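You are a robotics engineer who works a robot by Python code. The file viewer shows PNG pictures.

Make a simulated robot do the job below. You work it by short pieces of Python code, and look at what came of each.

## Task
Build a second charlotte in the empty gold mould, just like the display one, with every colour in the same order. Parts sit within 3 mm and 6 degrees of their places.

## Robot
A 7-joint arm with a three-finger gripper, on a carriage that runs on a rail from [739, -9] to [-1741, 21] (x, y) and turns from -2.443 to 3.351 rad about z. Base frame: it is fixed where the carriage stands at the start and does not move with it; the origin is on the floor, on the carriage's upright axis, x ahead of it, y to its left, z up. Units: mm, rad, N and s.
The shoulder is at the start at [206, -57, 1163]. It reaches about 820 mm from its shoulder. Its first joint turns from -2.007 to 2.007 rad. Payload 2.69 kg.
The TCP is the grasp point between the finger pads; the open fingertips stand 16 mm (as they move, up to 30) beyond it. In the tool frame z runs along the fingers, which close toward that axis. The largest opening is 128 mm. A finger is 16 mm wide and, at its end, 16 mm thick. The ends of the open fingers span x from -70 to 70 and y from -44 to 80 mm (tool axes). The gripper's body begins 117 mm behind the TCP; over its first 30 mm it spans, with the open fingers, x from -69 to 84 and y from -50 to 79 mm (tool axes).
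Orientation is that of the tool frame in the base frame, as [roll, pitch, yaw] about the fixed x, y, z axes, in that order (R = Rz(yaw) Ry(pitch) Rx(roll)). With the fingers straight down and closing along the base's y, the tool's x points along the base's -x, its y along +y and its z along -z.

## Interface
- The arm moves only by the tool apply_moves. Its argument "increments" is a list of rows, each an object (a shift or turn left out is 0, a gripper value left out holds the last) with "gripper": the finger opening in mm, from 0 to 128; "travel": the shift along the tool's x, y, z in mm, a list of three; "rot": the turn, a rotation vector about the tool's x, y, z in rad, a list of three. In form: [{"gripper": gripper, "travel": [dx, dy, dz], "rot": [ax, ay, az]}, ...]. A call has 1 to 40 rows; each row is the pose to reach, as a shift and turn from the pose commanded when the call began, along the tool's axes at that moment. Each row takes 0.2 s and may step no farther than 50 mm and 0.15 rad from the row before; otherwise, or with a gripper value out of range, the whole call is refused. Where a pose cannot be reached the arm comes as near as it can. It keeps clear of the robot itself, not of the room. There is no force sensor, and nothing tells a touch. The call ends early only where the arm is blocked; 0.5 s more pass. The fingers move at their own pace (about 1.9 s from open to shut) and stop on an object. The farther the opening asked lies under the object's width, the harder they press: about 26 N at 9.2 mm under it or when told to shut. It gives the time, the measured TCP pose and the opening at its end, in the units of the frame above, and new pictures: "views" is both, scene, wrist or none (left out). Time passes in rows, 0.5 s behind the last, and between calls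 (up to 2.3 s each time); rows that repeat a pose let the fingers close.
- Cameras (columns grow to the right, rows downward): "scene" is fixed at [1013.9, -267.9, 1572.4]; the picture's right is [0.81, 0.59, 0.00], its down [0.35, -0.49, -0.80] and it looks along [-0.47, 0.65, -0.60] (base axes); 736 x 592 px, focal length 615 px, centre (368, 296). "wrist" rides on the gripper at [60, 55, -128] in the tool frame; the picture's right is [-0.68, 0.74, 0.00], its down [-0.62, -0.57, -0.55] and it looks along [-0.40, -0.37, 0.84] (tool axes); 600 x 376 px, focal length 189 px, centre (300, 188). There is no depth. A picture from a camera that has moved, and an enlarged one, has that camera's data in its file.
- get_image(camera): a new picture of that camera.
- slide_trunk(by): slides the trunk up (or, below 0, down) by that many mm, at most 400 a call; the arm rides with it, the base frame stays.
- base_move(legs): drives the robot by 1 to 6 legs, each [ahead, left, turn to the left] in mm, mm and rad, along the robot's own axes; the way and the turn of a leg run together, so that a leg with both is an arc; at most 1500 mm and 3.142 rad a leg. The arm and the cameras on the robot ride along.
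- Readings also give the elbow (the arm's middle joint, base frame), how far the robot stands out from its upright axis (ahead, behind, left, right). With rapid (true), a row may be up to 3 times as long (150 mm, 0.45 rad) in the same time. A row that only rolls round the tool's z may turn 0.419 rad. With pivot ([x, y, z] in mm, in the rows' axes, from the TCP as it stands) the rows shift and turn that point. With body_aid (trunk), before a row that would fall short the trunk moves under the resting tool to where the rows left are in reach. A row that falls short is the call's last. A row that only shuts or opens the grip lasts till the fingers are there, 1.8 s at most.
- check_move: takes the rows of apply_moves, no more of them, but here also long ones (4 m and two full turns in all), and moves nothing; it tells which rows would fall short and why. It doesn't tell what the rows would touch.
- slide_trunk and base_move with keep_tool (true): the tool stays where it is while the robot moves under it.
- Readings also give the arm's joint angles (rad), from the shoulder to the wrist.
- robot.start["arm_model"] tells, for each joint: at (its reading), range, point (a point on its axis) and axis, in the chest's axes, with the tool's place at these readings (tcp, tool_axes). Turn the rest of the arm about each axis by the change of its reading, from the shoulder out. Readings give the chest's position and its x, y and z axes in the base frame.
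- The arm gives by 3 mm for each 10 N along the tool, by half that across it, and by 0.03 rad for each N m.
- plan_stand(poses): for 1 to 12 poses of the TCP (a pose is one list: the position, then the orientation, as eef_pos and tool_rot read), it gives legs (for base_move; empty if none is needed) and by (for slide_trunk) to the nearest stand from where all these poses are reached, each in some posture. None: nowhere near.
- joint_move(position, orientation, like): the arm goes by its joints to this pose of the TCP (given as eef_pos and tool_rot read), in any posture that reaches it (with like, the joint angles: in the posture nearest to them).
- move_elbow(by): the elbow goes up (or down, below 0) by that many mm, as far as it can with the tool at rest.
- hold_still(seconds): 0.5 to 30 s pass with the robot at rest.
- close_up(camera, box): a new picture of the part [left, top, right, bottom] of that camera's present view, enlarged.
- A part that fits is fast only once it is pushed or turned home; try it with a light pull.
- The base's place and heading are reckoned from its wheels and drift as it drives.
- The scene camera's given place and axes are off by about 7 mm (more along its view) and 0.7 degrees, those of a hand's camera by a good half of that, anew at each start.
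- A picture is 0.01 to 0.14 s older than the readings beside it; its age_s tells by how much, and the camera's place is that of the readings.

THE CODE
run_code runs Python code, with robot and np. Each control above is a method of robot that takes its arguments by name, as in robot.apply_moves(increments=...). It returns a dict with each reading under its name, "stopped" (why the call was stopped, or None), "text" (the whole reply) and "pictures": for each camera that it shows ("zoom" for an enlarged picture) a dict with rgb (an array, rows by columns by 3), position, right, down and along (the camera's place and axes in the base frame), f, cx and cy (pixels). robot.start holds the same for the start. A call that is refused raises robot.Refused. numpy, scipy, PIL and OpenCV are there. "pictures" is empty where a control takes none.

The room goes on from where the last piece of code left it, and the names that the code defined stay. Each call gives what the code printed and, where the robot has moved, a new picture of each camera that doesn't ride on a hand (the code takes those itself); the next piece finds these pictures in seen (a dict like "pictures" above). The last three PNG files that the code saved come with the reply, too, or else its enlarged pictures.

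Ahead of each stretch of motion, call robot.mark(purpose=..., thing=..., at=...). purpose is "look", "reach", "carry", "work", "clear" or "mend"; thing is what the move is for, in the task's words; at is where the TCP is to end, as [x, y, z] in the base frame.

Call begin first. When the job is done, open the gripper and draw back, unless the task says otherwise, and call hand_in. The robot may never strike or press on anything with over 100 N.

Request:
begin()

```text
The code runs in /workdir/runs/start0.
clock: 0.0
eef_pos: [304.1, 205.0, 1160.4]
tool_rot: [3.141, -0.001, 3.14]
finger_gap: 127.9
joint angles: [0.375, -1.588, 0.04, 1.801, -0.454, 1.546, 0.759]
elbow: [219.7, -12.5, 1469.9]
trunk travel left (down, up): [-800.0, 190.0]
robot x, y, heading: [3.8, 1.5, 0.001]
stands out: [950.0, 1953.0, 294.0, 218.0]
chest position: [-0.1, -0.8, 1183.1]
chest axes: [[1.0, 0.0, 0.0], [0.0, 1.0, 0.0], [0.0, 0.0, 1.0]]
at 0 s; pictures: scene
```

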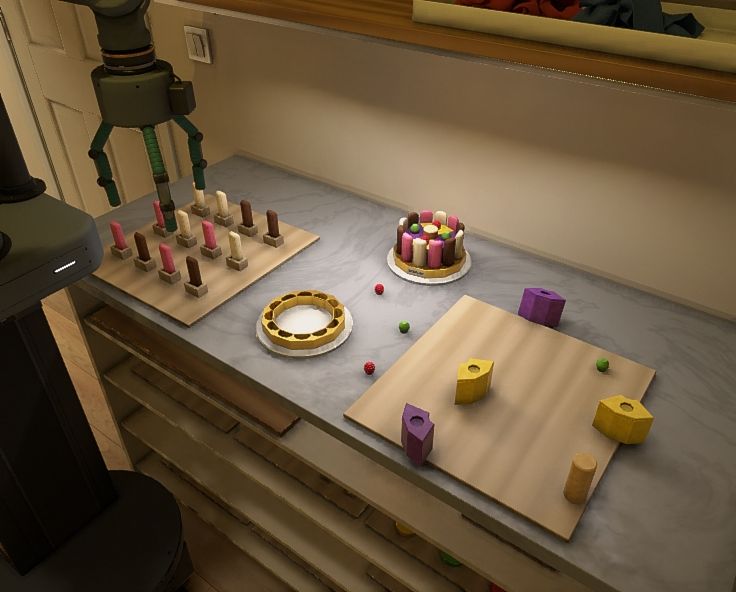

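```python
import json
from PIL import Image
print({k:v for k,v in robot.start.items() if k not in('pictures',)})
print({k:{a:(b if a!='rgb' else b.shape) for a,b in v.items()} for k,v in robot.start['pictures'].items()})
def save(p,name,scale=1):
    im=Image.fromarray(np.asarray(p['rgb']).astype('uint8'))
    if scale!=1: im=im.resize((int(im.width*scale),int(im.height*scale)),Image.LANCZOS)
    im.save(name)
Z={}
for n,b in dict(disp=[375,190,490,295],mould=[245,270,360,370],bis=[95,170,310,310]).items():
    r=robot.close_up(camera='scene',box=b)
    Z[n]=r['pictures']['zoom']
    print({a:(b if a!='rgb' else b.shape) for a,b in Z[n].items()})
    save(Z[n],n+'.png')
```

```text
{'stopped': None, 'text': 'clock: 0.0\neef_pos: [304.1, 205.0, 1160.4]\ntool_rot: [3.141, -0.001, 3.14]\nfinger_gap: 127.9\njoint angles: [0.375, -1.588, 0.04, 1.801, -0.454, 1.546, 0.759]\nelbow: [219.7, -12.5, 1469.9]\ntrunk travel left (down, up): [-800.0, 190.0]\nrobot x, y, heading: [3.8, 1.5, 0.001]\nstands out: [950.0, 1953.0, 294.0, 218.0]\nchest position: [-0.1, -0.8, 1183.1]\nchest axes: [[1.0, 0.0, 0.0], [0.0, 1.0, 0.0], [0.0, 0.0, 1.0]]', 'clock': 0.0, 'eef_pos': [304.1, 205.0, 1160.4], 'tool_rot': [3.141, -0.001, 3.14], 'finger_gap': 127.9, 'joint angles': [0.375, -1.588, 0.04, 1.801, -0.454, 1.546, 0.759], 'elbow': [219.7, -12.5, 1469.9], 'trunk travel left (down, up)': [-800.0, 190.0], 'robot x, y, heading': [3.8, 1.5, 0.001], 'stands out': [950.0, 1953.0, 294.0, 218.0], 'chest position': [-0.1, -0.8, 1183.1], 'chest axes': [[1.0, 0.0, 0.0], [0.0, 1.0, 0.0], [0.0, 0.0, 1.0]], 'arm_model': {'at': [0.37455, -1.58842, 0.04049, 1.80188, -0.45413, 1.54671, 0.75974], 'range': [[-1.95477, 1.95477], [-2.35619, 2.35619], [-0.31416, 2.70526], [0.03491, 2.56563], [-2.86234, 2.86234], [-2.86234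, 2.86234], [-3.00197, 3.00197]], 'point': [[60.0, 0.0, -100.0], [206.1, -57.4, -20.0], [206.1, -57.4, 0.0], [222.4, -13.7, 285.6], [250.8, 62.5, 299.4], [304.2, 205.5, 256.9], [304.2, 205.5, 186.9]], 'axis': [[0.0, 0.0, -1.0], [0.0, 0.0, -1.0], [-0.937, 0.3494, 0.0], [-0.937, 0.3494, 0.0], [0.3366, 0.9027, -0.2682], [-0.5964, 0.6279, -0.5], [-0.0001, 0.0001, -1.0]], 'slides': [False, False, False, False, False, False, False], 'tcp': [304.1, 205.6, -23.1], 'tool_axes': [[-1.0, 0.0001, 0.0001], [0.0001, 1.0, 0.0001], [-0.0001, 0.0001, -1.0]]}}
{'scene': {'position': array([1013.9, -267.9, 1572.4]), 'right': array([0.8103, 0.586 , 0.    ]), 'down': array([ 0.3511, -0.4855, -0.8006]), 'along': array([-0.4692,  0.6487, -0.5992]), 'f': 614.6, 'cx': 368.0, 'cy': 296.0, 'age_s': 0.016, 'rgb': (592, 736, 3)}, 'wrist': {'position': array([ 244.4,  262.2, 1287.9]), 'right': array([ 6.769e-01,  7.361e-01, -5.000e-04]), 'down': array([ 0.6158, -0.5659,  0.5483]), 'along': array([ 0.4033, -0.3714, -0.8363]), 'f': 188.7, 'cx': 300.0, 'cy': 188.0, 'age_s': 0.02, 'rgb': (376, 600, 3)}}
{'position': array([1013.9, -267.9, 1572.4]), 'right': array([0.8103, 0.586 , 0.    ]), 'down': array([ 0.3511, -0.4855, -0.8006]), 'along': array([-0.4692,  0.6487, -0.5992]), 'f': 3465.4, 'cx': 4.3, 'cy': 597.6, 'age_s': 0.016, 'rgb': (592, 736, 3)}
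{'position': array([1013.9, -267.9, 1572.4]), 'right': array([0.8103, 0.586 , 0.    ]), 'down': array([ 0.3511, -0.4855, -0.8006]), 'along': array([-0.4692,  0.6487, -0.5992]), 'f': 3638.6, 'cx': 755.8, 'cy': 153.9, 'age_s': 0.016, 'rgb': (592, 736, 3)}
{'position': array([1013.9, -267.9, 1572.4]), 'right': array([0.8103, 0.586 , 0.    ]), 'down': array([ 0.3511, -0.4855, -0.8006]), 'along': array([-0.4692,  0.6487, -0.5992]), 'f': 2104.1, 'cx': 934.5, 'cy': 487.7, 'age_s': 0.016, 'rgb': (592, 736, 3)}
at 0 s; pictures: disp.png, mould.png, bis.png
```

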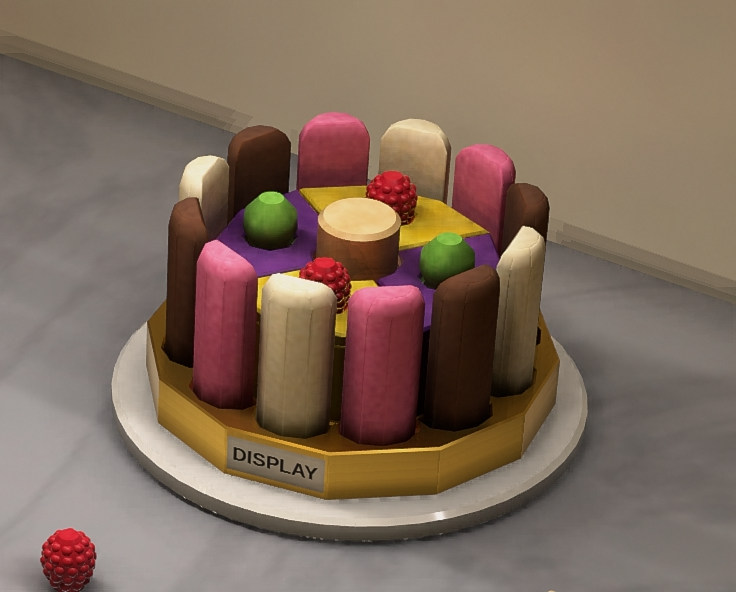

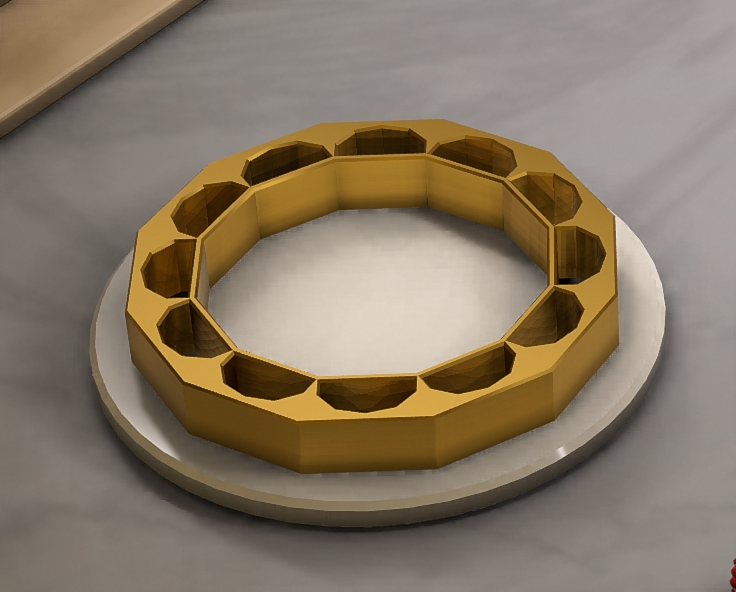

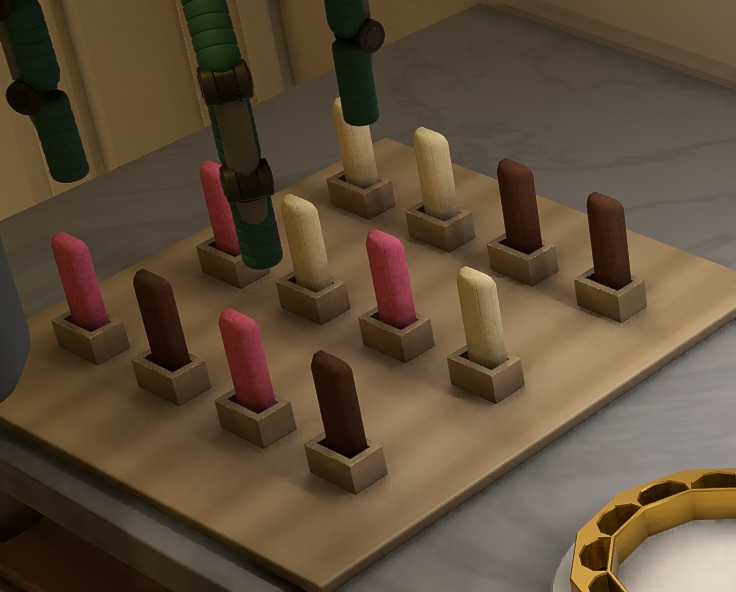

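```python
for n,b in dict(parts1=[340,270,520,480],parts2=[500,270,680,520]).items():
    r=robot.close_up(camera='scene',box=b)
    Z[n]=r['pictures']['zoom']
    save(Z[n],n+'.png')
r=robot.get_image(camera='wrist'); W0=r['pictures']['wrist']; save(W0,'w.png',2)
print(r['text'])
```

```text
taken
at 0 s; pictures: parts1.png, parts2.png, w.png
```

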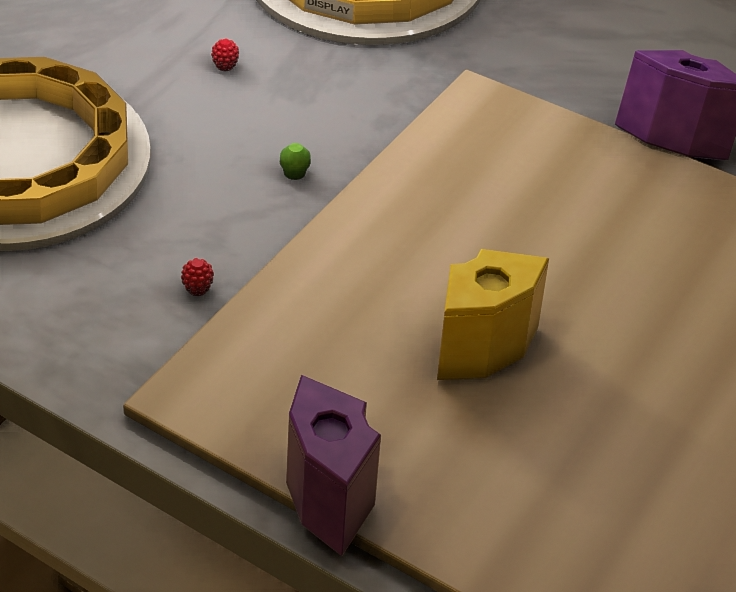

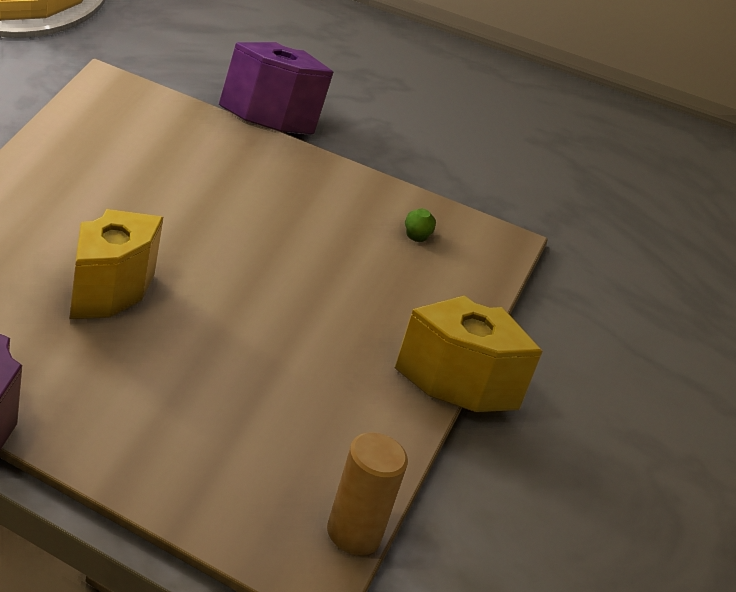

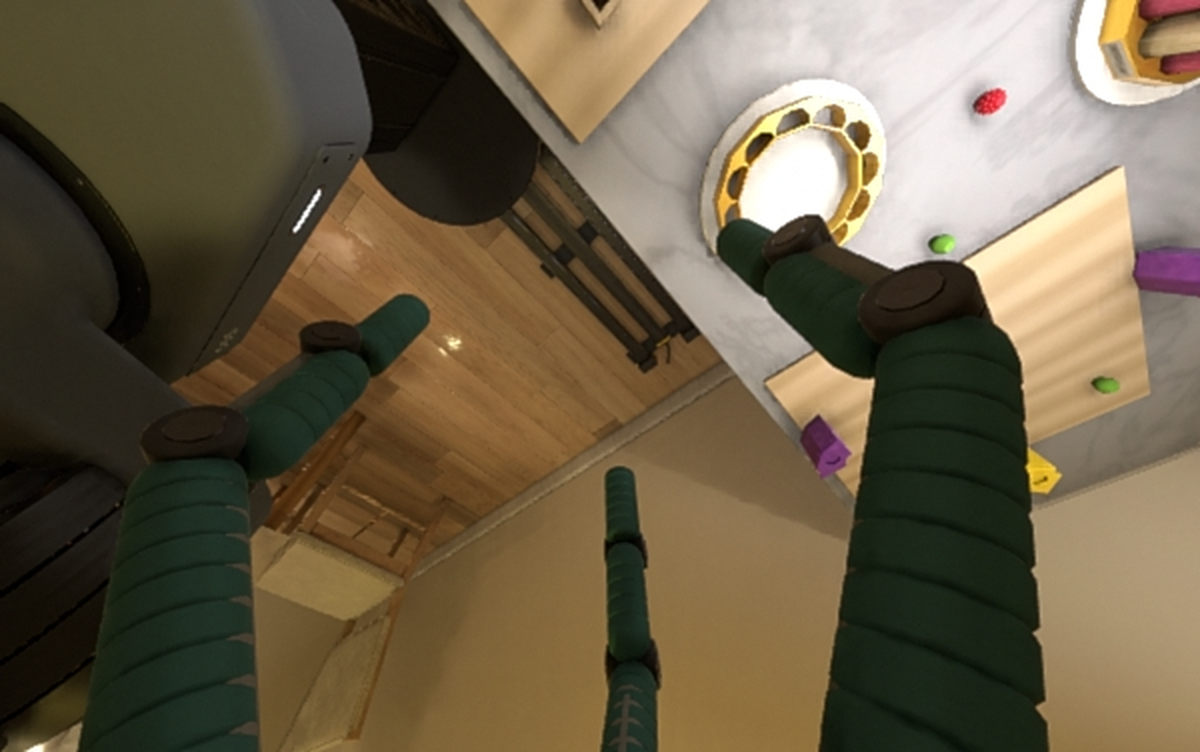

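```python
import cv2
from scipy.spatial.transform import Rotation as Rot
from scipy.optimize import least_squares
def ray(p,u,v):
    d=np.array(p['along'])+np.array(p['right'])*(u-p['cx'])/p['f']+np.array(p['down'])*(v-p['cy'])/p['f']
    return np.array(p['position'],float),d/np.linalg.norm(d)
def proj(p,X):
    X=np.atleast_2d(X)-np.array(p['position'])
    z=X@np.array(p['along'])
    return np.c_[p['cx']+p['f']*(X@np.array(p['right']))/z,p['cy']+p['f']*(X@np.array(p['down']))/z]
def onz(p,u,v,z):
    o,d=ray(p,u,v); return o+d*(z-o[2])/d[2]
def tri(obs):
    A=np.zeros((3,3));b=np.zeros(3);R=[]
    for p,u,v in obs:
        o,d=ray(p,u,v);M=np.eye(3)-np.outer(d,d);A+=M;b+=M@o;R.append((M,o))
    X=np.linalg.solve(A,b)
    return X,[round(float(np.linalg.norm(M@(X-o))),2) for M,o in R]
np.set_printoptions(precision=2,suppress=True,linewidth=160)
S0=robot.start['pictures']['scene']
for n,a,b in [('red',(379,289),(495,51)),('green',(404,326),(471,122)),('green2',(602,364),(552,192)),('bcorner',(465,295),(562,83)),('bc2',(344,414),(382,191)),('tray',(189,323),(290,70)),('bc3',(656,371),(574,197))]:
    print(n,tri([(S0,*a),(W0,*b)]))
r=robot.close_up(camera='wrist',box=[340,30,460,140]);Z['wm']=r['pictures']['zoom'];save(Z['wm'],'wm.png');print(Z['wm']['rgb'].shape,Z['wm']['f'])
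r=robot.close_up(camera='wrist',box=[500,0,600,63]);Z['wd']=r['pictures']['zoom'];save(Z['wd'],'wd.png')
```

```text
red (array([465.47, 530.6 , 867.8 ]), [3.33, 3.33])
green (array([568.45, 460.6 , 869.94]), [2.11, 2.11])
green2 (array([891.66, 555.35, 882.1 ]), [1.41, 1.41])
bcorner (array([609.83, 613.02, 867.26]), [3.75, 3.75])
bc2 (array([606.38, 231.85, 864.84]), [0.73, 0.73])
tray (array([239.  , 243.11, 860.74]), [1.71, 1.71])
bc3 (array([967.21, 603.43, 872.16]), [1.99, 1.99])
(376, 600, 3) 645.1
at 0 s; pictures: wm.png, wd.png
```

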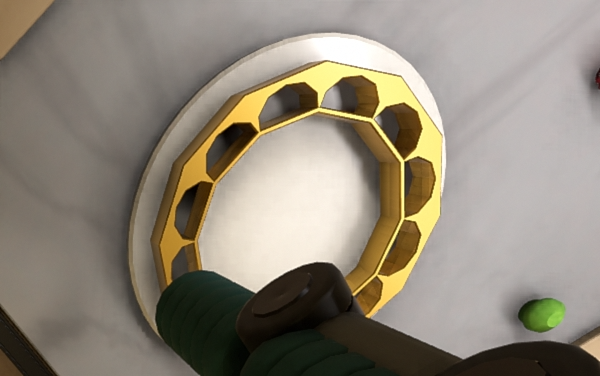

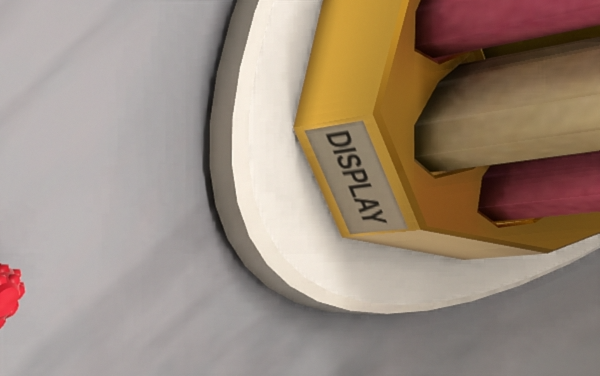

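```python
def zs(n,u,v,w=122,cam='scene',sv=True):
    W,H=(736,592) if cam=='scene' else (600,376)
    h=w*H/W
    l=min(max(u-w/2,0),W-w);t=min(max(v-h/2,0),H-h)
    r=robot.close_up(camera=cam,box=[l,t,l+w,t+h]);Z[n]=r['pictures']['zoom']
    if sv: save(Z[n],n+'.png')
    return Z[n]
zs('y1',474,380,80);zs('p1',418,433,90);zs('y2',622,418,80)
for k in ['y1','p1','y2']:print(Z[k]['f'])
```

```text
5650.1
5025.8
5650.1
at 0 s; pictures: y1.png, p1.png, y2.png
```

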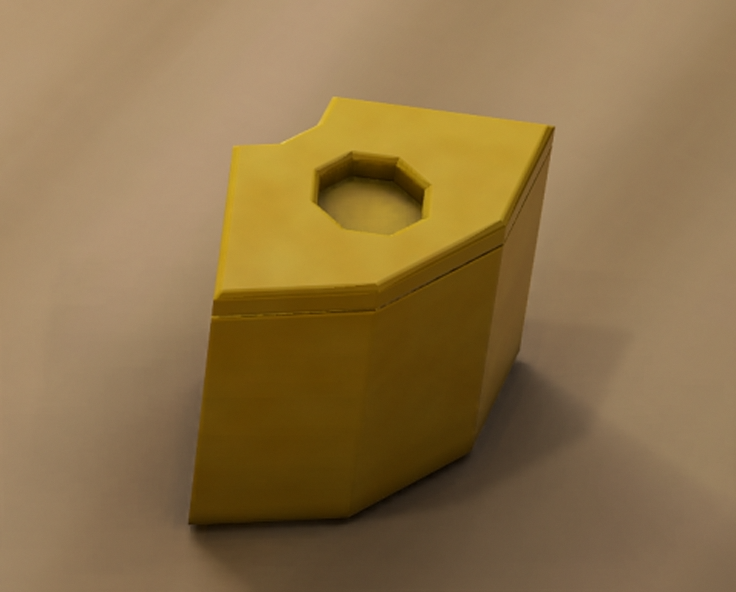

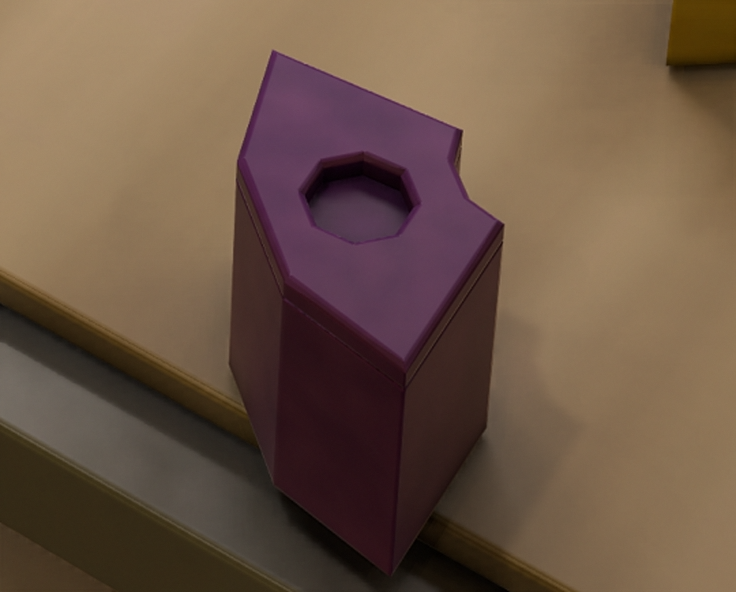

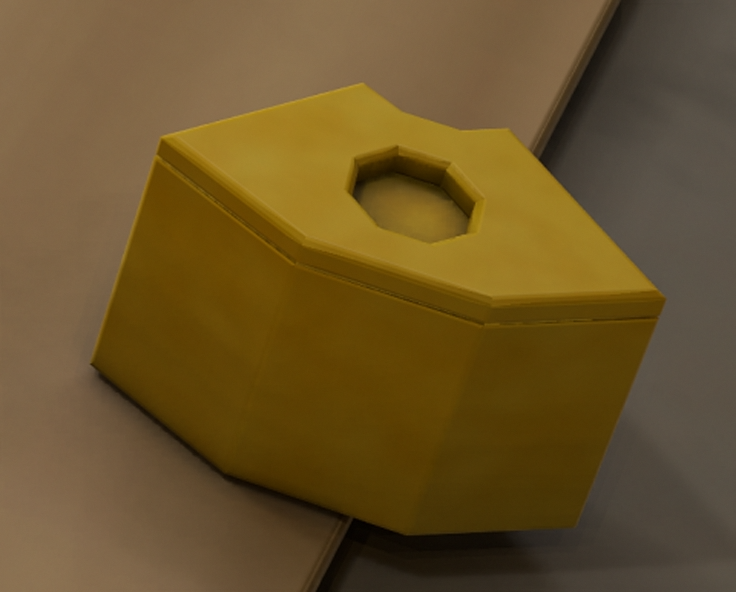

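```python
zs('p2',542,306,80);zs('peg',581,478,80);zs('ber',392,328,122)
zs('g2',602,364,60,sv=False)
```

```text
at 0 s; pictures: p2.png, peg.png, ber.png
```

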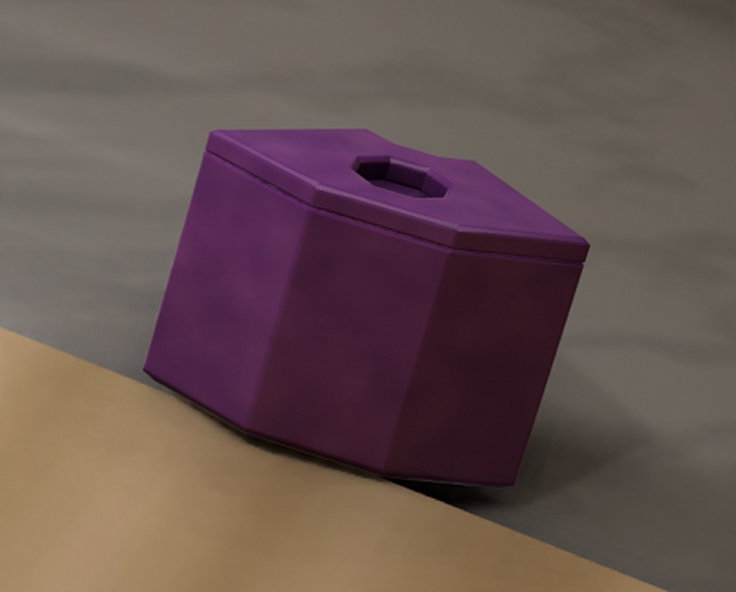

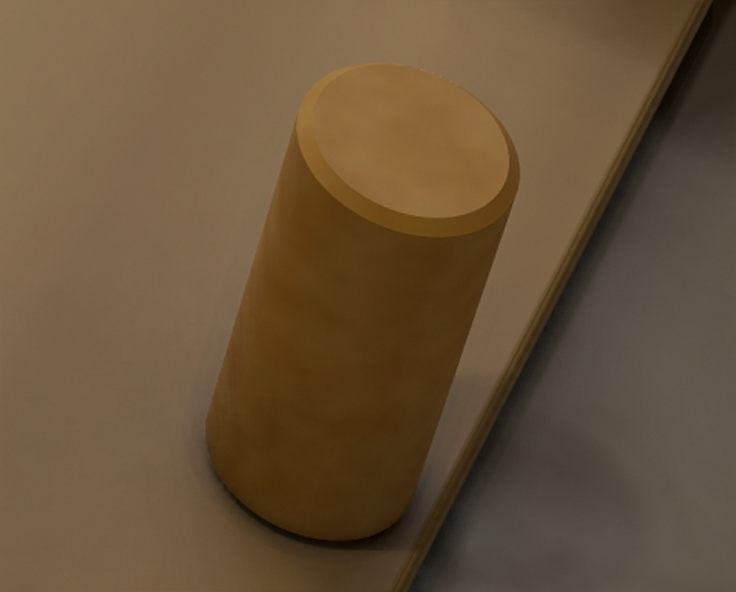

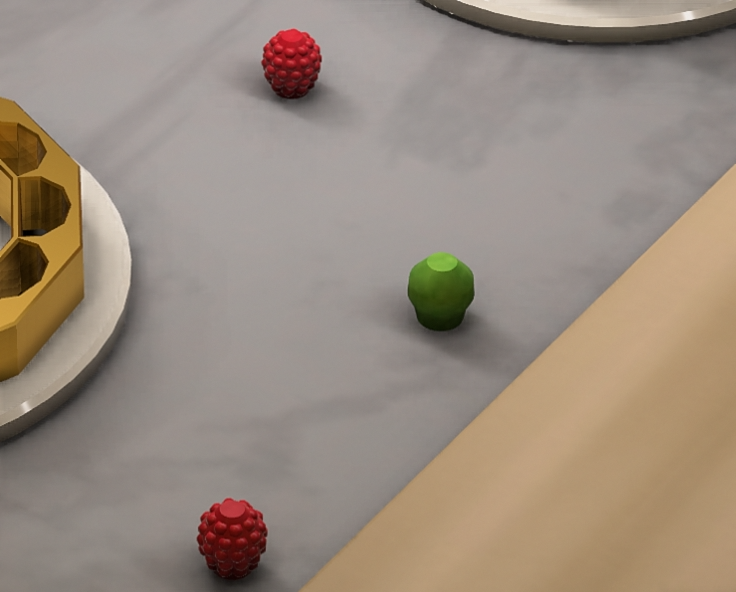

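```python
ZC=860.0
def Rz(a): return np.array([[np.cos(a),-np.sin(a),0],[np.sin(a),np.cos(a),0],[0,0,1]])
ot=[(298,421),(435,417),(553,371),(617,291),(614,213),(551,153),(445,120),(320,123),(213,163),(137,233),(127,313),(184,384)]
ob={0:(301,473),1:(437,469),2:(553,421),3:(618,343),11:(190,433),10:(132,363)}
it=[(318,376),(418,374),(505,340),(550,286),(549,226),(504,180),(426,157),(335,160),(255,190),(203,240),(195,299),(236,349)]
ib={7:(338,209),6:(427,207),5:(502,230),8:(259,238),9:(210,288)}
def f(q):
    x,y,a,Ro,Ri,h=q;r=[];zb=866
    def P(R,k,z):return [x+R*np.cos(a+k*np.pi/6),y+R*np.sin(a+k*np.pi/6),z]
    for k,p in enumerate(ot): r+=list(proj(Z['mould'],P(Ro,k,zb+h))[0]-p)
    for k,p in enumerate(it): r+=list(proj(Z['mould'],P(Ri,k,zb+h))[0]-p)
    for k,p in ob.items(): r+=list(proj(Z['mould'],P(Ro,k,zb))[0]-p)
    for k,p in ib.items(): r+=list(proj(Z['mould'],P(Ri,k,zb))[0]-p)
    return np.array(r)
s=least_squares(f,[430,370,-1,70,50,20]);print(s.x,np.degrees(s.x[2]),np.std(s.fun))
# wedge model: local frame origin at cake centre, bisector along +x
def wedge_pts(Ro,Ri,g):
    # outer verts 0..3 (angle -45..45), inner verts 0..3
    o=[Ro*np.array([np.cos(t),np.sin(t)]) for t in np.radians([-45,-15,15,45])]
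    i=[Ri*np.array([np.cos(t),np.sin(t)]) for t in np.radians([-45,-15,15,45])]
    for arr in (o,i):
        for e,n in ((0,1),(3,2)):
            d=arr[n]-arr[e];d=d/np.linalg.norm(d);arr[e]=arr[e]+d*g/np.cos(np.radians(15))
    return np.array(o),np.array(i)
WOB=dict(
 y1=dict(ot={0:(214,299),1:(379,291),2:(504,226),3:(555,127)},it={0:(232,146),3:(334,96)},ob={0:(189,524),1:(350,518),2:(470,455),3:(519,352)}),
 y2=dict(ot={0:(159,142),1:(300,246),2:(491,304),3:(665,298)},it={0:(363,83),3:(508,128)},ob={0:(91,364),1:(224,474),2:(408,535),3:(577,527)}),
 p1=dict(ot={0:(272,50),1:(238,160),2:(285,281),3:(406,370)},it={0:(463,130),3:(504,226)},ob={1:(229,367),2:(274,484),3:(391,576)},ib={3:(487,430)}),
 p2=dict(ot={0:(209,133),1:(315,188),2:(454,236),3:(590,245)},it={0:(367,128),3:(476,160)},ob={0:(143,370),1:(245,430),2:(383,475),3:(514,486)}))
def wres(n,pose,sh):
    Ro,Ri,g,h=sh;o,i=wedge_pts(Ro,Ri,g);R=Rot.from_rotvec([pose[4],pose[5],0]).as_matrix()@Rz(pose[3]);r=[]
    for key,d in WOB[n].items():
        for k,p in d.items():
            xy=(o if key[0]=='o' else i)[k]-[30,0];z=h if key[1]=='t' else 0
            r+=list(proj(Z[n],R@np.array([*xy,z])+pose[:3])[0]-p)
    return r
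init={}
for n in WOB:
    a=onz(Z[n],*WOB[n]['ot'][0],910);b=onz(Z[n],*WOB[n]['ot'][3],910);c=(a+b)/2;d=b-a
    init[n]=[c[0],c[1],866,np.arctan2(d[1],d[0])-np.pi/2,0,0]
for n in ['y1','y2','p1']:
    s=least_squares(lambda q:wres(n,np.r_[q[0],q[1],866,q[2],q[3],q[4]],q[5:]),[*init[n][:2],init[n][3],0,0,50,14,0.5,45])
    print(n,s.x,np.degrees(s.x[2:5]),np.std(s.fun))
    sh=s.x[5:]
s=least_squares(lambda q:wres('p2',q,sh),init['p2']);print(s.x,np.degrees(s.x[3:]),np.std(s.fun))
```

```text
[414.52 363.72  -1.15  75.48  54.74  19.39] -66.12688531003525 1.4183428124051032
y1 [741.69 384.21  -0.37  -0.    -0.01  52.22  15.21  -0.34  53.07] [-20.96  -0.06  -0.54] 0.7614850412292364
y2 [957.45 445.9   -1.42   0.    -0.01  54.04  16.61   0.92  52.75] [-81.13   0.28  -0.71] 1.1127382544681579
p1 [731.49 246.18  -2.27  -0.01  -0.01  53.46  16.44   0.38  52.23] [-130.08   -0.8    -0.77] 0.7629471533465574
[753.54 623.93 865.88  -1.4   -0.25  -0.  ] [-80.34 -14.23  -0.13] 1.7214486309132406
at 0 s; pictures: none, as the robot has not moved
```

```python
zs('d1',430,240,85);zs('b1',180,268,75);zs('b2',252,232,85)
```

```text
at 0 s; pictures: d1.png, b1.png, b2.png
```

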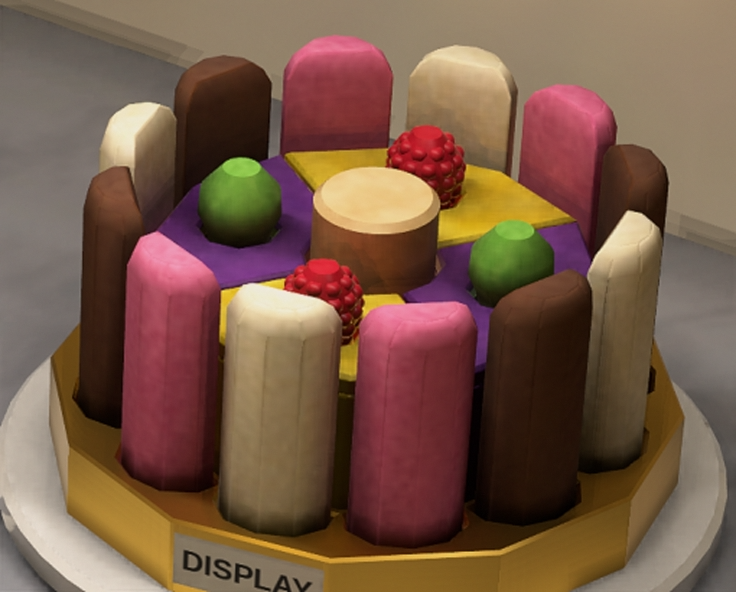

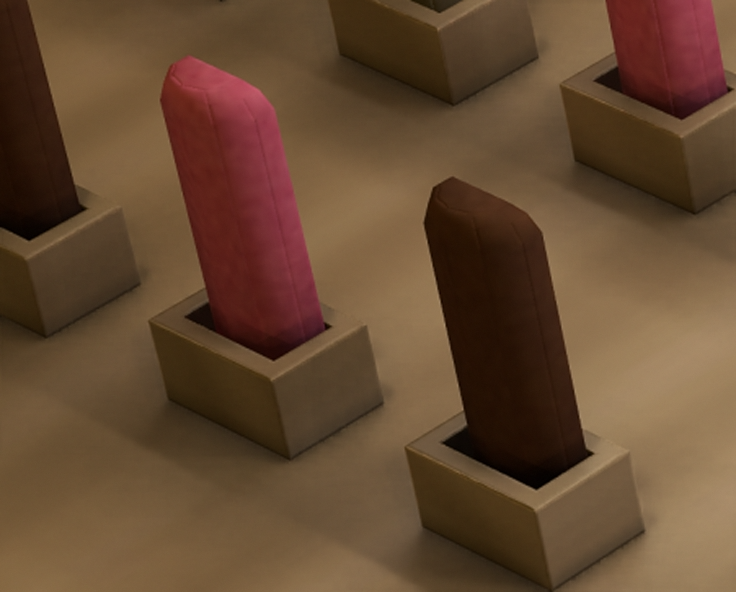

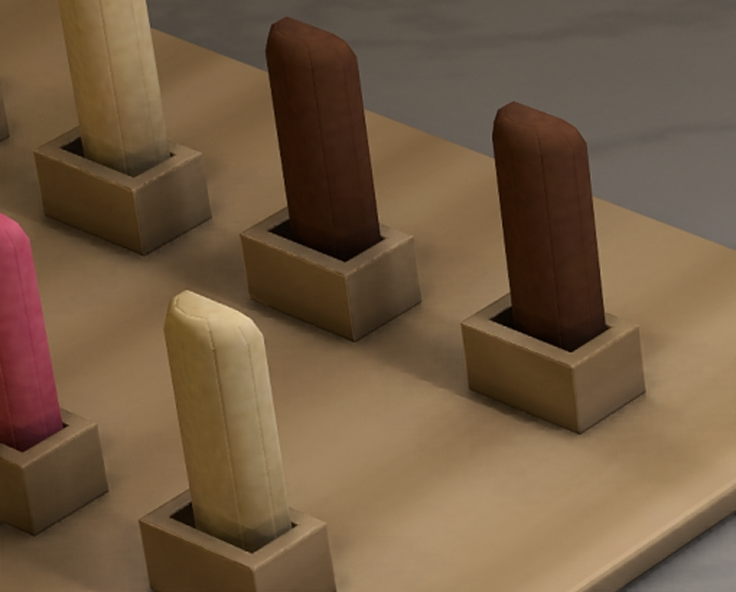

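```python
def hgt(p,bot,top,zb):
    B=onz(p,*bot,zb)
    s=least_squares(lambda h:proj(p,B+[0,0,h[0]])[0]-top,[20]);return B,s.x[0],s.fun
p=Z['b1']
print(hgt(p,(552,589),(537,510),866),hgt(p,(645,532),(629,451),866),hgt(p,(423,526),(405,448),866))
for uv in [(537,510),(629,451),(405,448),(537,490),(593,453),(442,443)]:print(onz(p,*uv,886))
print('pink')
for uv in [(273,379),(367,324),(149,321),(274,361),(332,326),(184,316)]:print(onz(p,*uv,886))
p=Z['b2']
for uv in [(574,368),(638,326),(461,323),(572,352),(612,327),(490,319)]:print(onz(p,*uv,886))
# display
p=Z['disp']
ot2={0:(226,430),1:(327,452),2:(440,448),3:(522,414),4:(558,366),-1:(160,383),-2:(147,325)}
ob2={0:(224,476),1:(327,499),2:(438,495),3:(520,460),4:(556,408),-1:(160,425)}
def f(q):
    x,y,a,Ro,h=q;r=[];zb=866
    def P(R,k,z):return [x+R*np.cos(a+k*np.pi/6),y+R*np.sin(a+k*np.pi/6),z]
    for k,pp in ot2.items(): r+=list(proj(p,P(Ro,k,zb+h))[0]-pp)
    for k,pp in ob2.items(): r+=list(proj(p,P(Ro,k,zb))[0]-pp)
    return np.array(r)
s=least_squares(f,[480,660,-1.5,75,20]);print(s.x,np.degrees(s.x[2]),np.std(s.fun));D=s.x
p=Z['d1']
def zat(p,xy,uv):
    s=least_squares(lambda h:proj(p,[*xy,h[0]])[0]-uv,[900]);return s.x[0]-866,s.fun
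print('peg top',zat(p,D[:2],(376,197)))
def dp(r,k):a=D[2]+k*np.pi/6;return D[:2]+r*np.array([np.cos(a),np.sin(a)])
print('wedge top',zat(p,dp(53.5,8),(284,153)),zat(p,dp(53.5,5),(577,222)))
for k,uv in [(7.5,(337,37)),(6.5,(463,45)),(8.5,(223,56))]:print('bis top',zat(p,dp(56,k),uv))
for uv in [(239,167),(516,230),(322,266),(426,132)]:
    for z in (935,938,941):
        X=onz(p,*uv,z)[:2]-D[:2];print(z-866,np.linalg.norm(X).round(1),np.degrees(np.arctan2(X[1],X[0])-D[2]).round(1),end=' | ')
    print()
p=Z['peg'];print(hgt(p,(310,455),(412,140),866))
```

```text
(array([202.38, 302.54, 866.  ]), np.float64(19.06982888423025), array([-1.58,  0.33])) (array([202.96, 326.03, 866.  ]), np.float64(19.738094588210384), array([-0.01,  0.  ])) (array([165.9 , 301.69, 866.  ]), np.float64(19.051473411479098), array([ 0.43, -0.09]))
[203.66 301.93 886.  ]
[203.29 325.71 886.  ]
[167.05 300.74 886.  ]
[198.65 306.38 886.  ]
[198.1  321.13 886.  ]
[171.61 306.11 886.  ]
pink
[127.47 301.12 886.  ]
[127.47 324.92 886.  ]
[ 91.07 299.91 886.  ]
[122.66 305.37 886.  ]
[122.32 320.32 886.  ]
[ 95.35 305.2  886.  ]
[202.54 520.29 886.  ]
[201.89 544.22 886.  ]
[165.33 519.54 886.  ]
[197.03 525.53 886.  ]
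[196.99 540.08 886.  ]
[169.83 525.16 886.  ]
[487.24 677.7   -1.65  75.35  19.18] -94.38354707227862 2.0478695790590855
peg top (np.float64(72.00630195827966), array([1.53, 0.11]))
wedge top (np.float64(54.683924782128656), array([-2.35, -0.14])) (np.float64(54.46601883963774), array([1.41, 0.14]))
bis top (np.float64(83.39224765785707), array([5.1 , 0.33]))
bis top (np.float64(84.15838381067033), array([0.05, 0.  ]))
bis top (np.float64(83.63504619300363), array([8.07, 0.41]))
69 36.4 -81.1 | 72 34.4 -73.3 | 75 33.1 -64.8 | 
69 33.0 112.7 | 72 34.1 104.3 | 75 36.0 96.6 | 
69 29.9 10.6 | 72 34.5 13.9 | 75 39.2 16.4 | 
69 38.3 197.8 | 72 33.2 195.5 | 75 28.3 192.3 | 
(array([945.73, 298.3 , 866.  ]), np.float64(71.55812212469148), array([2.12, 0.71]))
at 0 s; pictures: none, as the robot has not moved
```

```python
import time
print('wall',onz(S0,238,153,860),onz(S0,736,315,860),'front',onz(S0,90,283,860),onz(S0,640,585,860))
def ony(p,u,v,y):
    o,d=ray(p,u,v);return o+d*(y-o[1])/d[1]
for y in (700,750,790): print(y,ony(S0,736,103,y),ony(S0,400,38,y))
print('LED',tri([(S0,65,268),(W0,154,104)]))
def Rdown(psi):
    # tool z down, tool y pointing along world angle psi
    y=np.array([np.cos(psi),np.sin(psi),0]);z=np.array([0,0,-1.]);return np.c_[np.cross(y,z),y,z]
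def rpy(R): return list(Rot.from_matrix(R).as_euler('xyz'))
tilt=Rot.from_rotvec([-0.25,0,0]).as_matrix()
P1=[[414,364,930,*rpy(Rdown(1.57))],[414,364,1020,*rpy(Rdown(1.57))],[957,446,920,*rpy(Rdown(1.7))],[946,298,940,*rpy(Rdown(1.57))],[892,555,900,*rpy(Rdown(1.57))],[753,630,925,*rpy(tilt@Rdown(1.74))],[753,640,990,*rpy(tilt@Rdown(1.74))],[731,246,925,*rpy(Rdown(0.87))],[465,530,900,*rpy(Rdown(1.57))]]
print(robot.plan_stand(poses=P1)['text'])
P2=[[414,430,950,*rpy(Rdown(1.57))],[480,364,950,*rpy(Rdown(1.57))],[-45,533,950,*rpy(Rdown(1.57))],[-45,533,1020,*rpy(Rdown(1.57))],[185,313,950,*rpy(Rdown(1.57))],[-45,313,950,*rpy(Rdown(1.57))]]
print(robot.plan_stand(poses=P2)['text'])
print(robot.plan_stand(poses=P1[:7]+P2[1:])['text'])
zs('top',560,100,352);zs('chest',110,250,260)
```

```text
wall [-232.23  832.32  860.  ] [1044.54  856.24  860.  ] front [-17.69 214.04 860.  ] [1053.7   228.43  860.  ]
700 [ 934.69  700.   1280.2 ] [ 384.29  700.   1283.99]
750 [ 930.6  750.  1265.1] [ 351.76  750.   1269.09]
790 [ 927.33  790.   1253.03] [ 325.74  790.   1257.17]
LED (array([ 152.96,  100.49, 1028.63]), [4.03, 4.03])
legs: None
by: None
legs: [[0.0, 0.0, 1.047]]
by: 100.0
legs: None
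by: None
at 0 s; pictures: scene, top.png, chest.png
```

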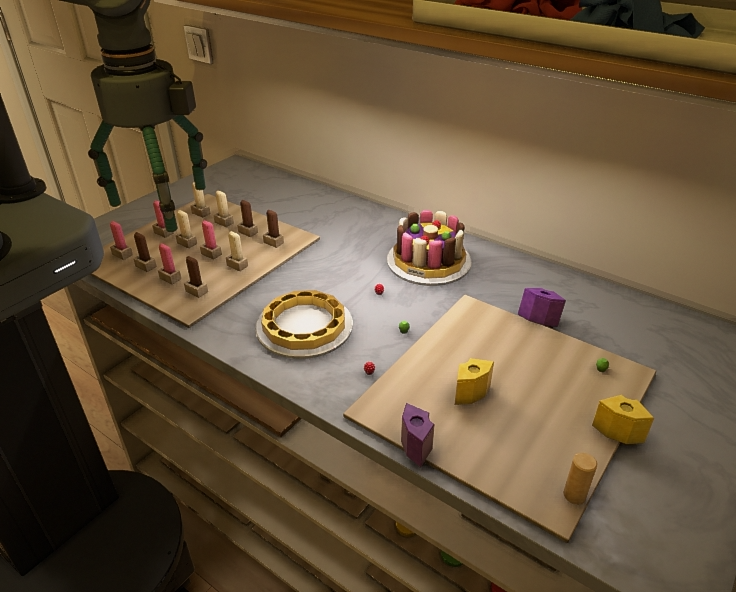

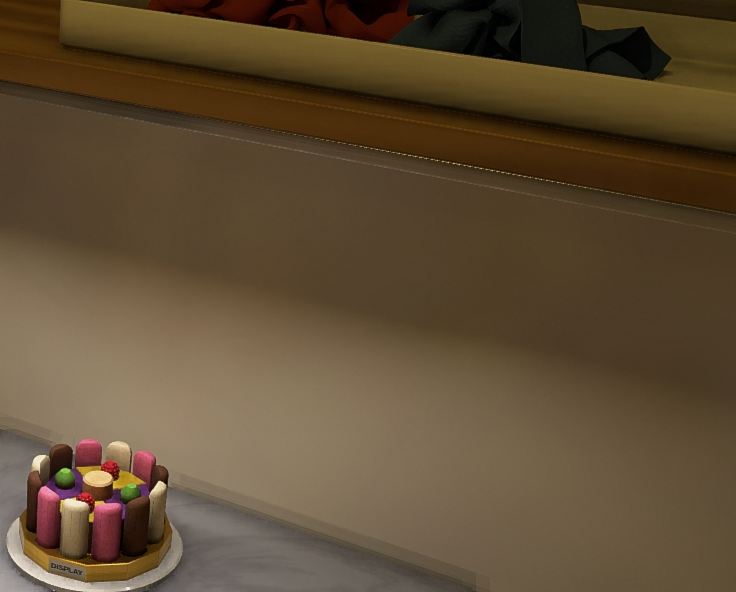

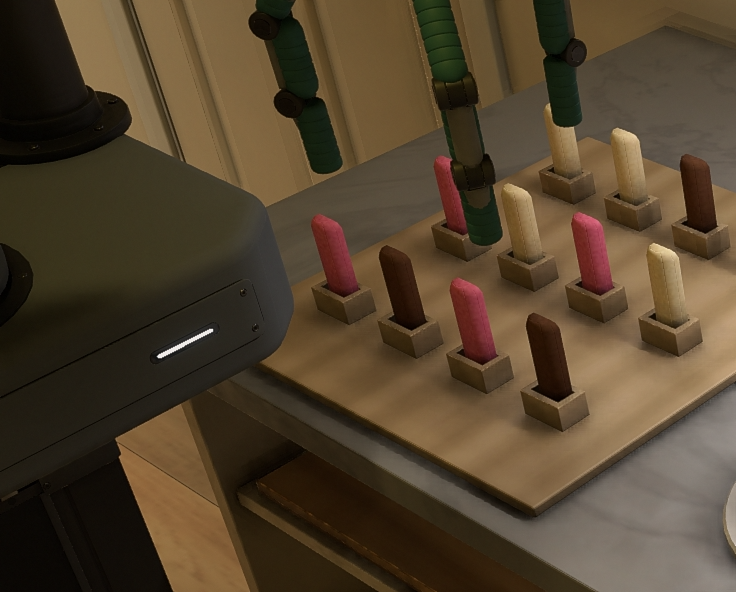

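```python
AM=robot.start['arm_model']
AT=np.array(AM['at']);RNG=np.array(AM['range']);PT=np.array(AM['point']);AX=np.array(AM['axis']);AX/=np.linalg.norm(AX,axis=1)[:,None]
T0=np.eye(4);T0[:3,:3]=Rot.from_matrix(np.array(AM['tool_axes']).T).as_matrix();T0[:3,3]=AM['tcp']
def rod(a,t):
    K=np.array([[0,-a[2],a[1]],[a[2],0,-a[0]],[-a[1],a[0],0]]);return np.eye(3)+np.sin(t)*K+(1-np.cos(t))*K@K
def fk(q,stand):
    # stand=(x,y,heading,chest z)
    T=np.eye(4);T[:3,:3]=Rz(stand[2]);T[:3,3]=[stand[0],stand[1],stand[3]];pts=[];axs=[]
    for i in range(7):
        pts.append(T[:3,:3]@PT[i]+T[:3,3]);axs.append(T[:3,:3]@AX[i])
        R=rod(AX[i],q[i]-AT[i]);M=np.eye(4);M[:3,:3]=R;M[:3,3]=PT[i]-R@PT[i];T=T@M
    return T@T0,np.array(pts),np.array(axs)
def ik(p,R,q0,stand,n=60):
    q=np.array(q0,float)
    for k in range(n):
        T,pts,axs=fk(q,stand)
        e=np.r_[(p-T[:3,3])/300,Rot.from_matrix(R@T[:3,:3].T).as_rotvec()]
        if np.linalg.norm(e)<1e-4:break
        J=np.r_[(np.cross(axs,T[:3,3]-pts)/300).T,axs.T]
        dq=J.T@np.linalg.solve(J@J.T+1e-3*np.eye(6),e);dq*=min(1,0.3/np.abs(dq).max())
        q=np.clip(q+dq,RNG[:,0],RNG[:,1])
    return q,np.linalg.norm(e)*300,pts
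st0=(0,0,0,1183.1)
print(fk(AT,st0)[0])
for st in [(600,-7,1.57,1183),(650,-8,1.57,1183),(650,-8,1.57,1230),(700,-8,1.57,1183)]:
    print(st)
    for P in P1:
        R=Rot.from_euler('xyz',P[3:]).as_matrix();best=None
        for q1 in (-0.8,0.3,1):
            q,e,pts=ik(np.array(P[:3],float),R,[q1,-0.5,0.6,1.2,-0.45,1.5,0.7],st)
            if best is None or e<best[1]-0.05:best=(q,e,pts)
        print('  ',P[:3],best[0],round(best[1],1),best[2][3].round(0))
for P in P1: print(P[:3],robot.plan_stand(poses=[P])['text'].replace('\n',' '))
```

```text
[[  -1.     0.    -0.   304.1]
 [   0.     1.     0.   205.6]
 [   0.     0.    -1.  1160. ]
 [   0.     0.     0.     1. ]]
(600, -7, 1.57, 1183)
   [414, 364, 930] [-0.21 -0.57  0.4   2.56 -0.05  0.2   2.3 ] 0.0 [ 466.  310. 1433.]
   [414, 364, 1020] [-0.24 -0.52  0.06  2.45 -0.19  0.73  2.14] 0.0 [ 528.  243. 1468.]
   [957, 446, 920] [ 0.95 -0.31  0.73  1.81 -0.18  0.7   0.61] 0.0 [ 860.  318. 1373.]
   [946, 298, 940] [ 1.3  -0.53  0.47  2.29 -0.11  0.44  0.69] 0.0 [ 863.  212. 1423.]
   [892, 555, 900] [ 0.64 -0.16  0.9   1.53 -0.22  0.82  0.87] 0.0 [ 809.  397. 1334.]
   [753, 630, 925] [ 0.28 -0.06  1.19  0.79 -0.56  1.68  0.69] 0.0 [ 704.  477. 1257.]
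   [753, 640, 990] [ 0.25 -0.03  1.21  0.46 -0.78  2.12  0.45] 0.0 [ 701.  480. 1251.]
   [731, 246, 925] [ 1.74 -1.85  0.43  2.57 -0.04  0.17  2.34] 0.1 [ 739.  177. 1430.]
   [465, 530, 900] [-0.06 -0.32  0.71  2.   -0.13  0.5   1.82] 0.0 [ 512.  409. 1377.]
(650, -8, 1.57, 1183)
   [414, 364, 930] [-0.3  -0.56  0.45  2.44 -0.07  0.3   2.36] 0.0 [ 485.  303. 1427.]
   [414, 364, 1020] [-0.34 -0.51  0.14  2.34 -0.2   0.77  2.22] 0.0 [ 542.  250. 1462.]
   [957, 446, 920] [ 0.9  -0.34  0.67  1.97 -0.15  0.59  0.74] 0.0 [ 881.  324. 1387.]
   [946, 298, 940] [ 1.24 -0.59  0.4   2.45 -0.08  0.33  0.84] 0.0 [ 886.  218. 1434.]
   [892, 555, 900] [ 0.58 -0.18  0.84  1.67 -0.19  0.73  0.98] 0.0 [ 828.  403. 1348.]
   [753, 630, 925] [ 0.21 -0.07  1.14  0.91 -0.51  1.6   0.8 ] 0.0 [ 722.  478. 1272.]
   [753, 640, 990] [ 0.19 -0.05  1.11  0.68 -0.67  1.95  0.63] 0.0 [ 719.  476. 1278.]
   [731, 246, 925] [ 1.65 -2.    0.43  2.57 -0.04  0.17  2.58] 0.0 [ 755.  180. 1430.]
   [465, 530, 900] [-0.15 -0.32  0.75  1.91 -0.14  0.56  1.89] 0.0 [ 528.  405. 1370.]
(650, -8, 1.57, 1230)
   [414, 364, 930] [-0.29 -0.59  0.64  2.43 -0.02  0.08  2.42] 0.0 [ 453.  331. 1440.]
   [414, 364, 1020] [-0.32 -0.53  0.29  2.41 -0.13  0.52  2.29] 0.0 [ 513.  277. 1495.]
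   [957, 446, 920] [ 0.93 -0.39  0.81  1.95 -0.11  0.44  0.79] 0.0 [ 896.  344. 1403.]
   [946, 298, 940] [ 1.02 -0.24  0.58  2.52 -0.01  0.05  0.78] 0.0 [ 915.  266. 1452.]
   [892, 555, 900] [ 0.57 -0.17  0.97  1.65 -0.15  0.6   1.02] 0.0 [ 835.  420. 1365.]
   [753, 630, 925] [ 0.21 -0.07  1.24  0.9  -0.47  1.49  0.84] 0.0 [ 723.  486. 1291.]
   [753, 640, 990] [ 0.2  -0.06  1.17  0.76 -0.58  1.76  0.73] 0.0 [ 720.  481. 1311.]
   [731, 246, 925] [ 1.65 -2.    0.64  2.57  0.02 -0.07  2.64] 0.0 [ 738.  227. 1440.]
   [465, 530, 900] [-0.14 -0.32  0.88  1.89 -0.11  0.43  1.93] 0.0 [ 518.  426. 1385.]
(700, -8, 1.57, 1183)
   [414, 364, 930] [-0.39 -0.55  0.5   2.29 -0.1   0.4   2.41] 0.0 [ 504.  298. 1418.]
   [414, 364, 1020] [-0.43 -0.49  0.23  2.2  -0.21  0.82  2.27] 0.0 [ 555.  256. 1455.]
   [957, 446, 920] [ 0.82 -0.36  0.61  2.11 -0.12  0.49  0.86] 0.0 [ 901.  332. 1399.]
   [946, 298, 940] [ 1.41 -1.02  0.39  2.48 -0.08  0.32  1.1 ] 0.0 [ 909.  209. 1435.]
   [892, 555, 900] [ 0.5  -0.19  0.8   1.79 -0.17  0.65  1.1 ] 0.0 [ 845.  409. 1359.]
   [753, 630, 925] [ 0.14 -0.08  1.11  0.98 -0.47  1.56  0.89] 0.0 [ 739.  479. 1280.]
   [753, 640, 990] [ 0.13 -0.07  1.07  0.77 -0.62  1.88  0.74] 0.0 [ 738.  476. 1290.]
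   [731, 246, 925] [ 1.49 -2.09  0.43  2.57 -0.04  0.17  2.83] 0.1 [ 771.  189. 1430.]
   [465, 530, 900] [-0.24 -0.3   0.79  1.8  -0.16  0.64  1.95] 0.0 [ 544.  400. 1360.]
[414, 364, 930] legs: [[0.0, 0.0, 0.262]] by: 0.0
[414, 364, 1020] legs: [[0.0, 0.0, 0.262]] by: 0.0
[957, 446, 920] legs: [[586.3, -7.1, 0.0], [0.0, 0.0, 0.524]] by: 0.0
[946, 298, 940] legs: [[529.5, -6.4, 0.0]] by: 0.0
[892, 555, 900] legs: [[609.9, -7.4, 0.0], [0.0, 0.0, 1.047]] by: 0.0
[753, 630, 925] legs: [[665.8, -8.1, 0.0], [0.0, 0.0, 1.571]] by: 0.0
[753, 640, 990] legs: [[665.8, -8.1, 0.0], [0.0, 0.0, 1.571]] by: 100.0
[731, 246, 925] legs: [[229.5, -2.8, 0.0]] by: 0.0
[465, 530, 900] legs: [[150.0, -1.8, 0.0], [0.0, 0.0, 1.047]] by: 0.0
at 0 s; pictures: scene
```

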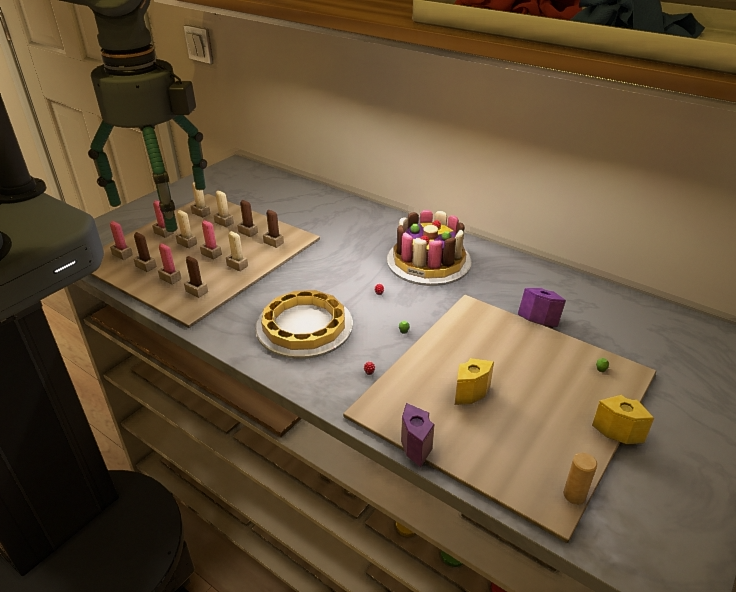

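```python
def ps(P): return robot.plan_stand(poses=P)['text'].replace('\n',' ')
for drop in ([6],[7],[6,7],[5,6],[5,6,7]):
    print(drop,ps([p for i,p in enumerate(P1) if i not in drop]))
for psi in (0.87,0.87+2.094,0.87-2.094):
    Q=[p for i,p in enumerate(P1) if i not in (6,7)]+[[731,246,925,*rpy(Rdown(psi))]]
    print(psi,ps(Q))
```

```text
[6] legs: None by: None
[7] legs: [[611.7, -7.4, 0.0], [0.0, 0.0, 1.571]] by: 100.0
[6, 7] legs: [[586.3, -7.1, 0.0], [0.0, 0.0, 1.571]] by: 0.0
[5, 6] legs: [[529.5, -6.4, 0.0], [0.0, 0.0, 1.047]] by: -100.0
[5, 6, 7] legs: [[529.5, -6.4, 0.0], [0.0, 0.0, 1.047]] by: 0.0
0.87 legs: None by: None
2.964 legs: None by: None
-1.2239999999999998 legs: None by: None
at 0 s; pictures: scene
```

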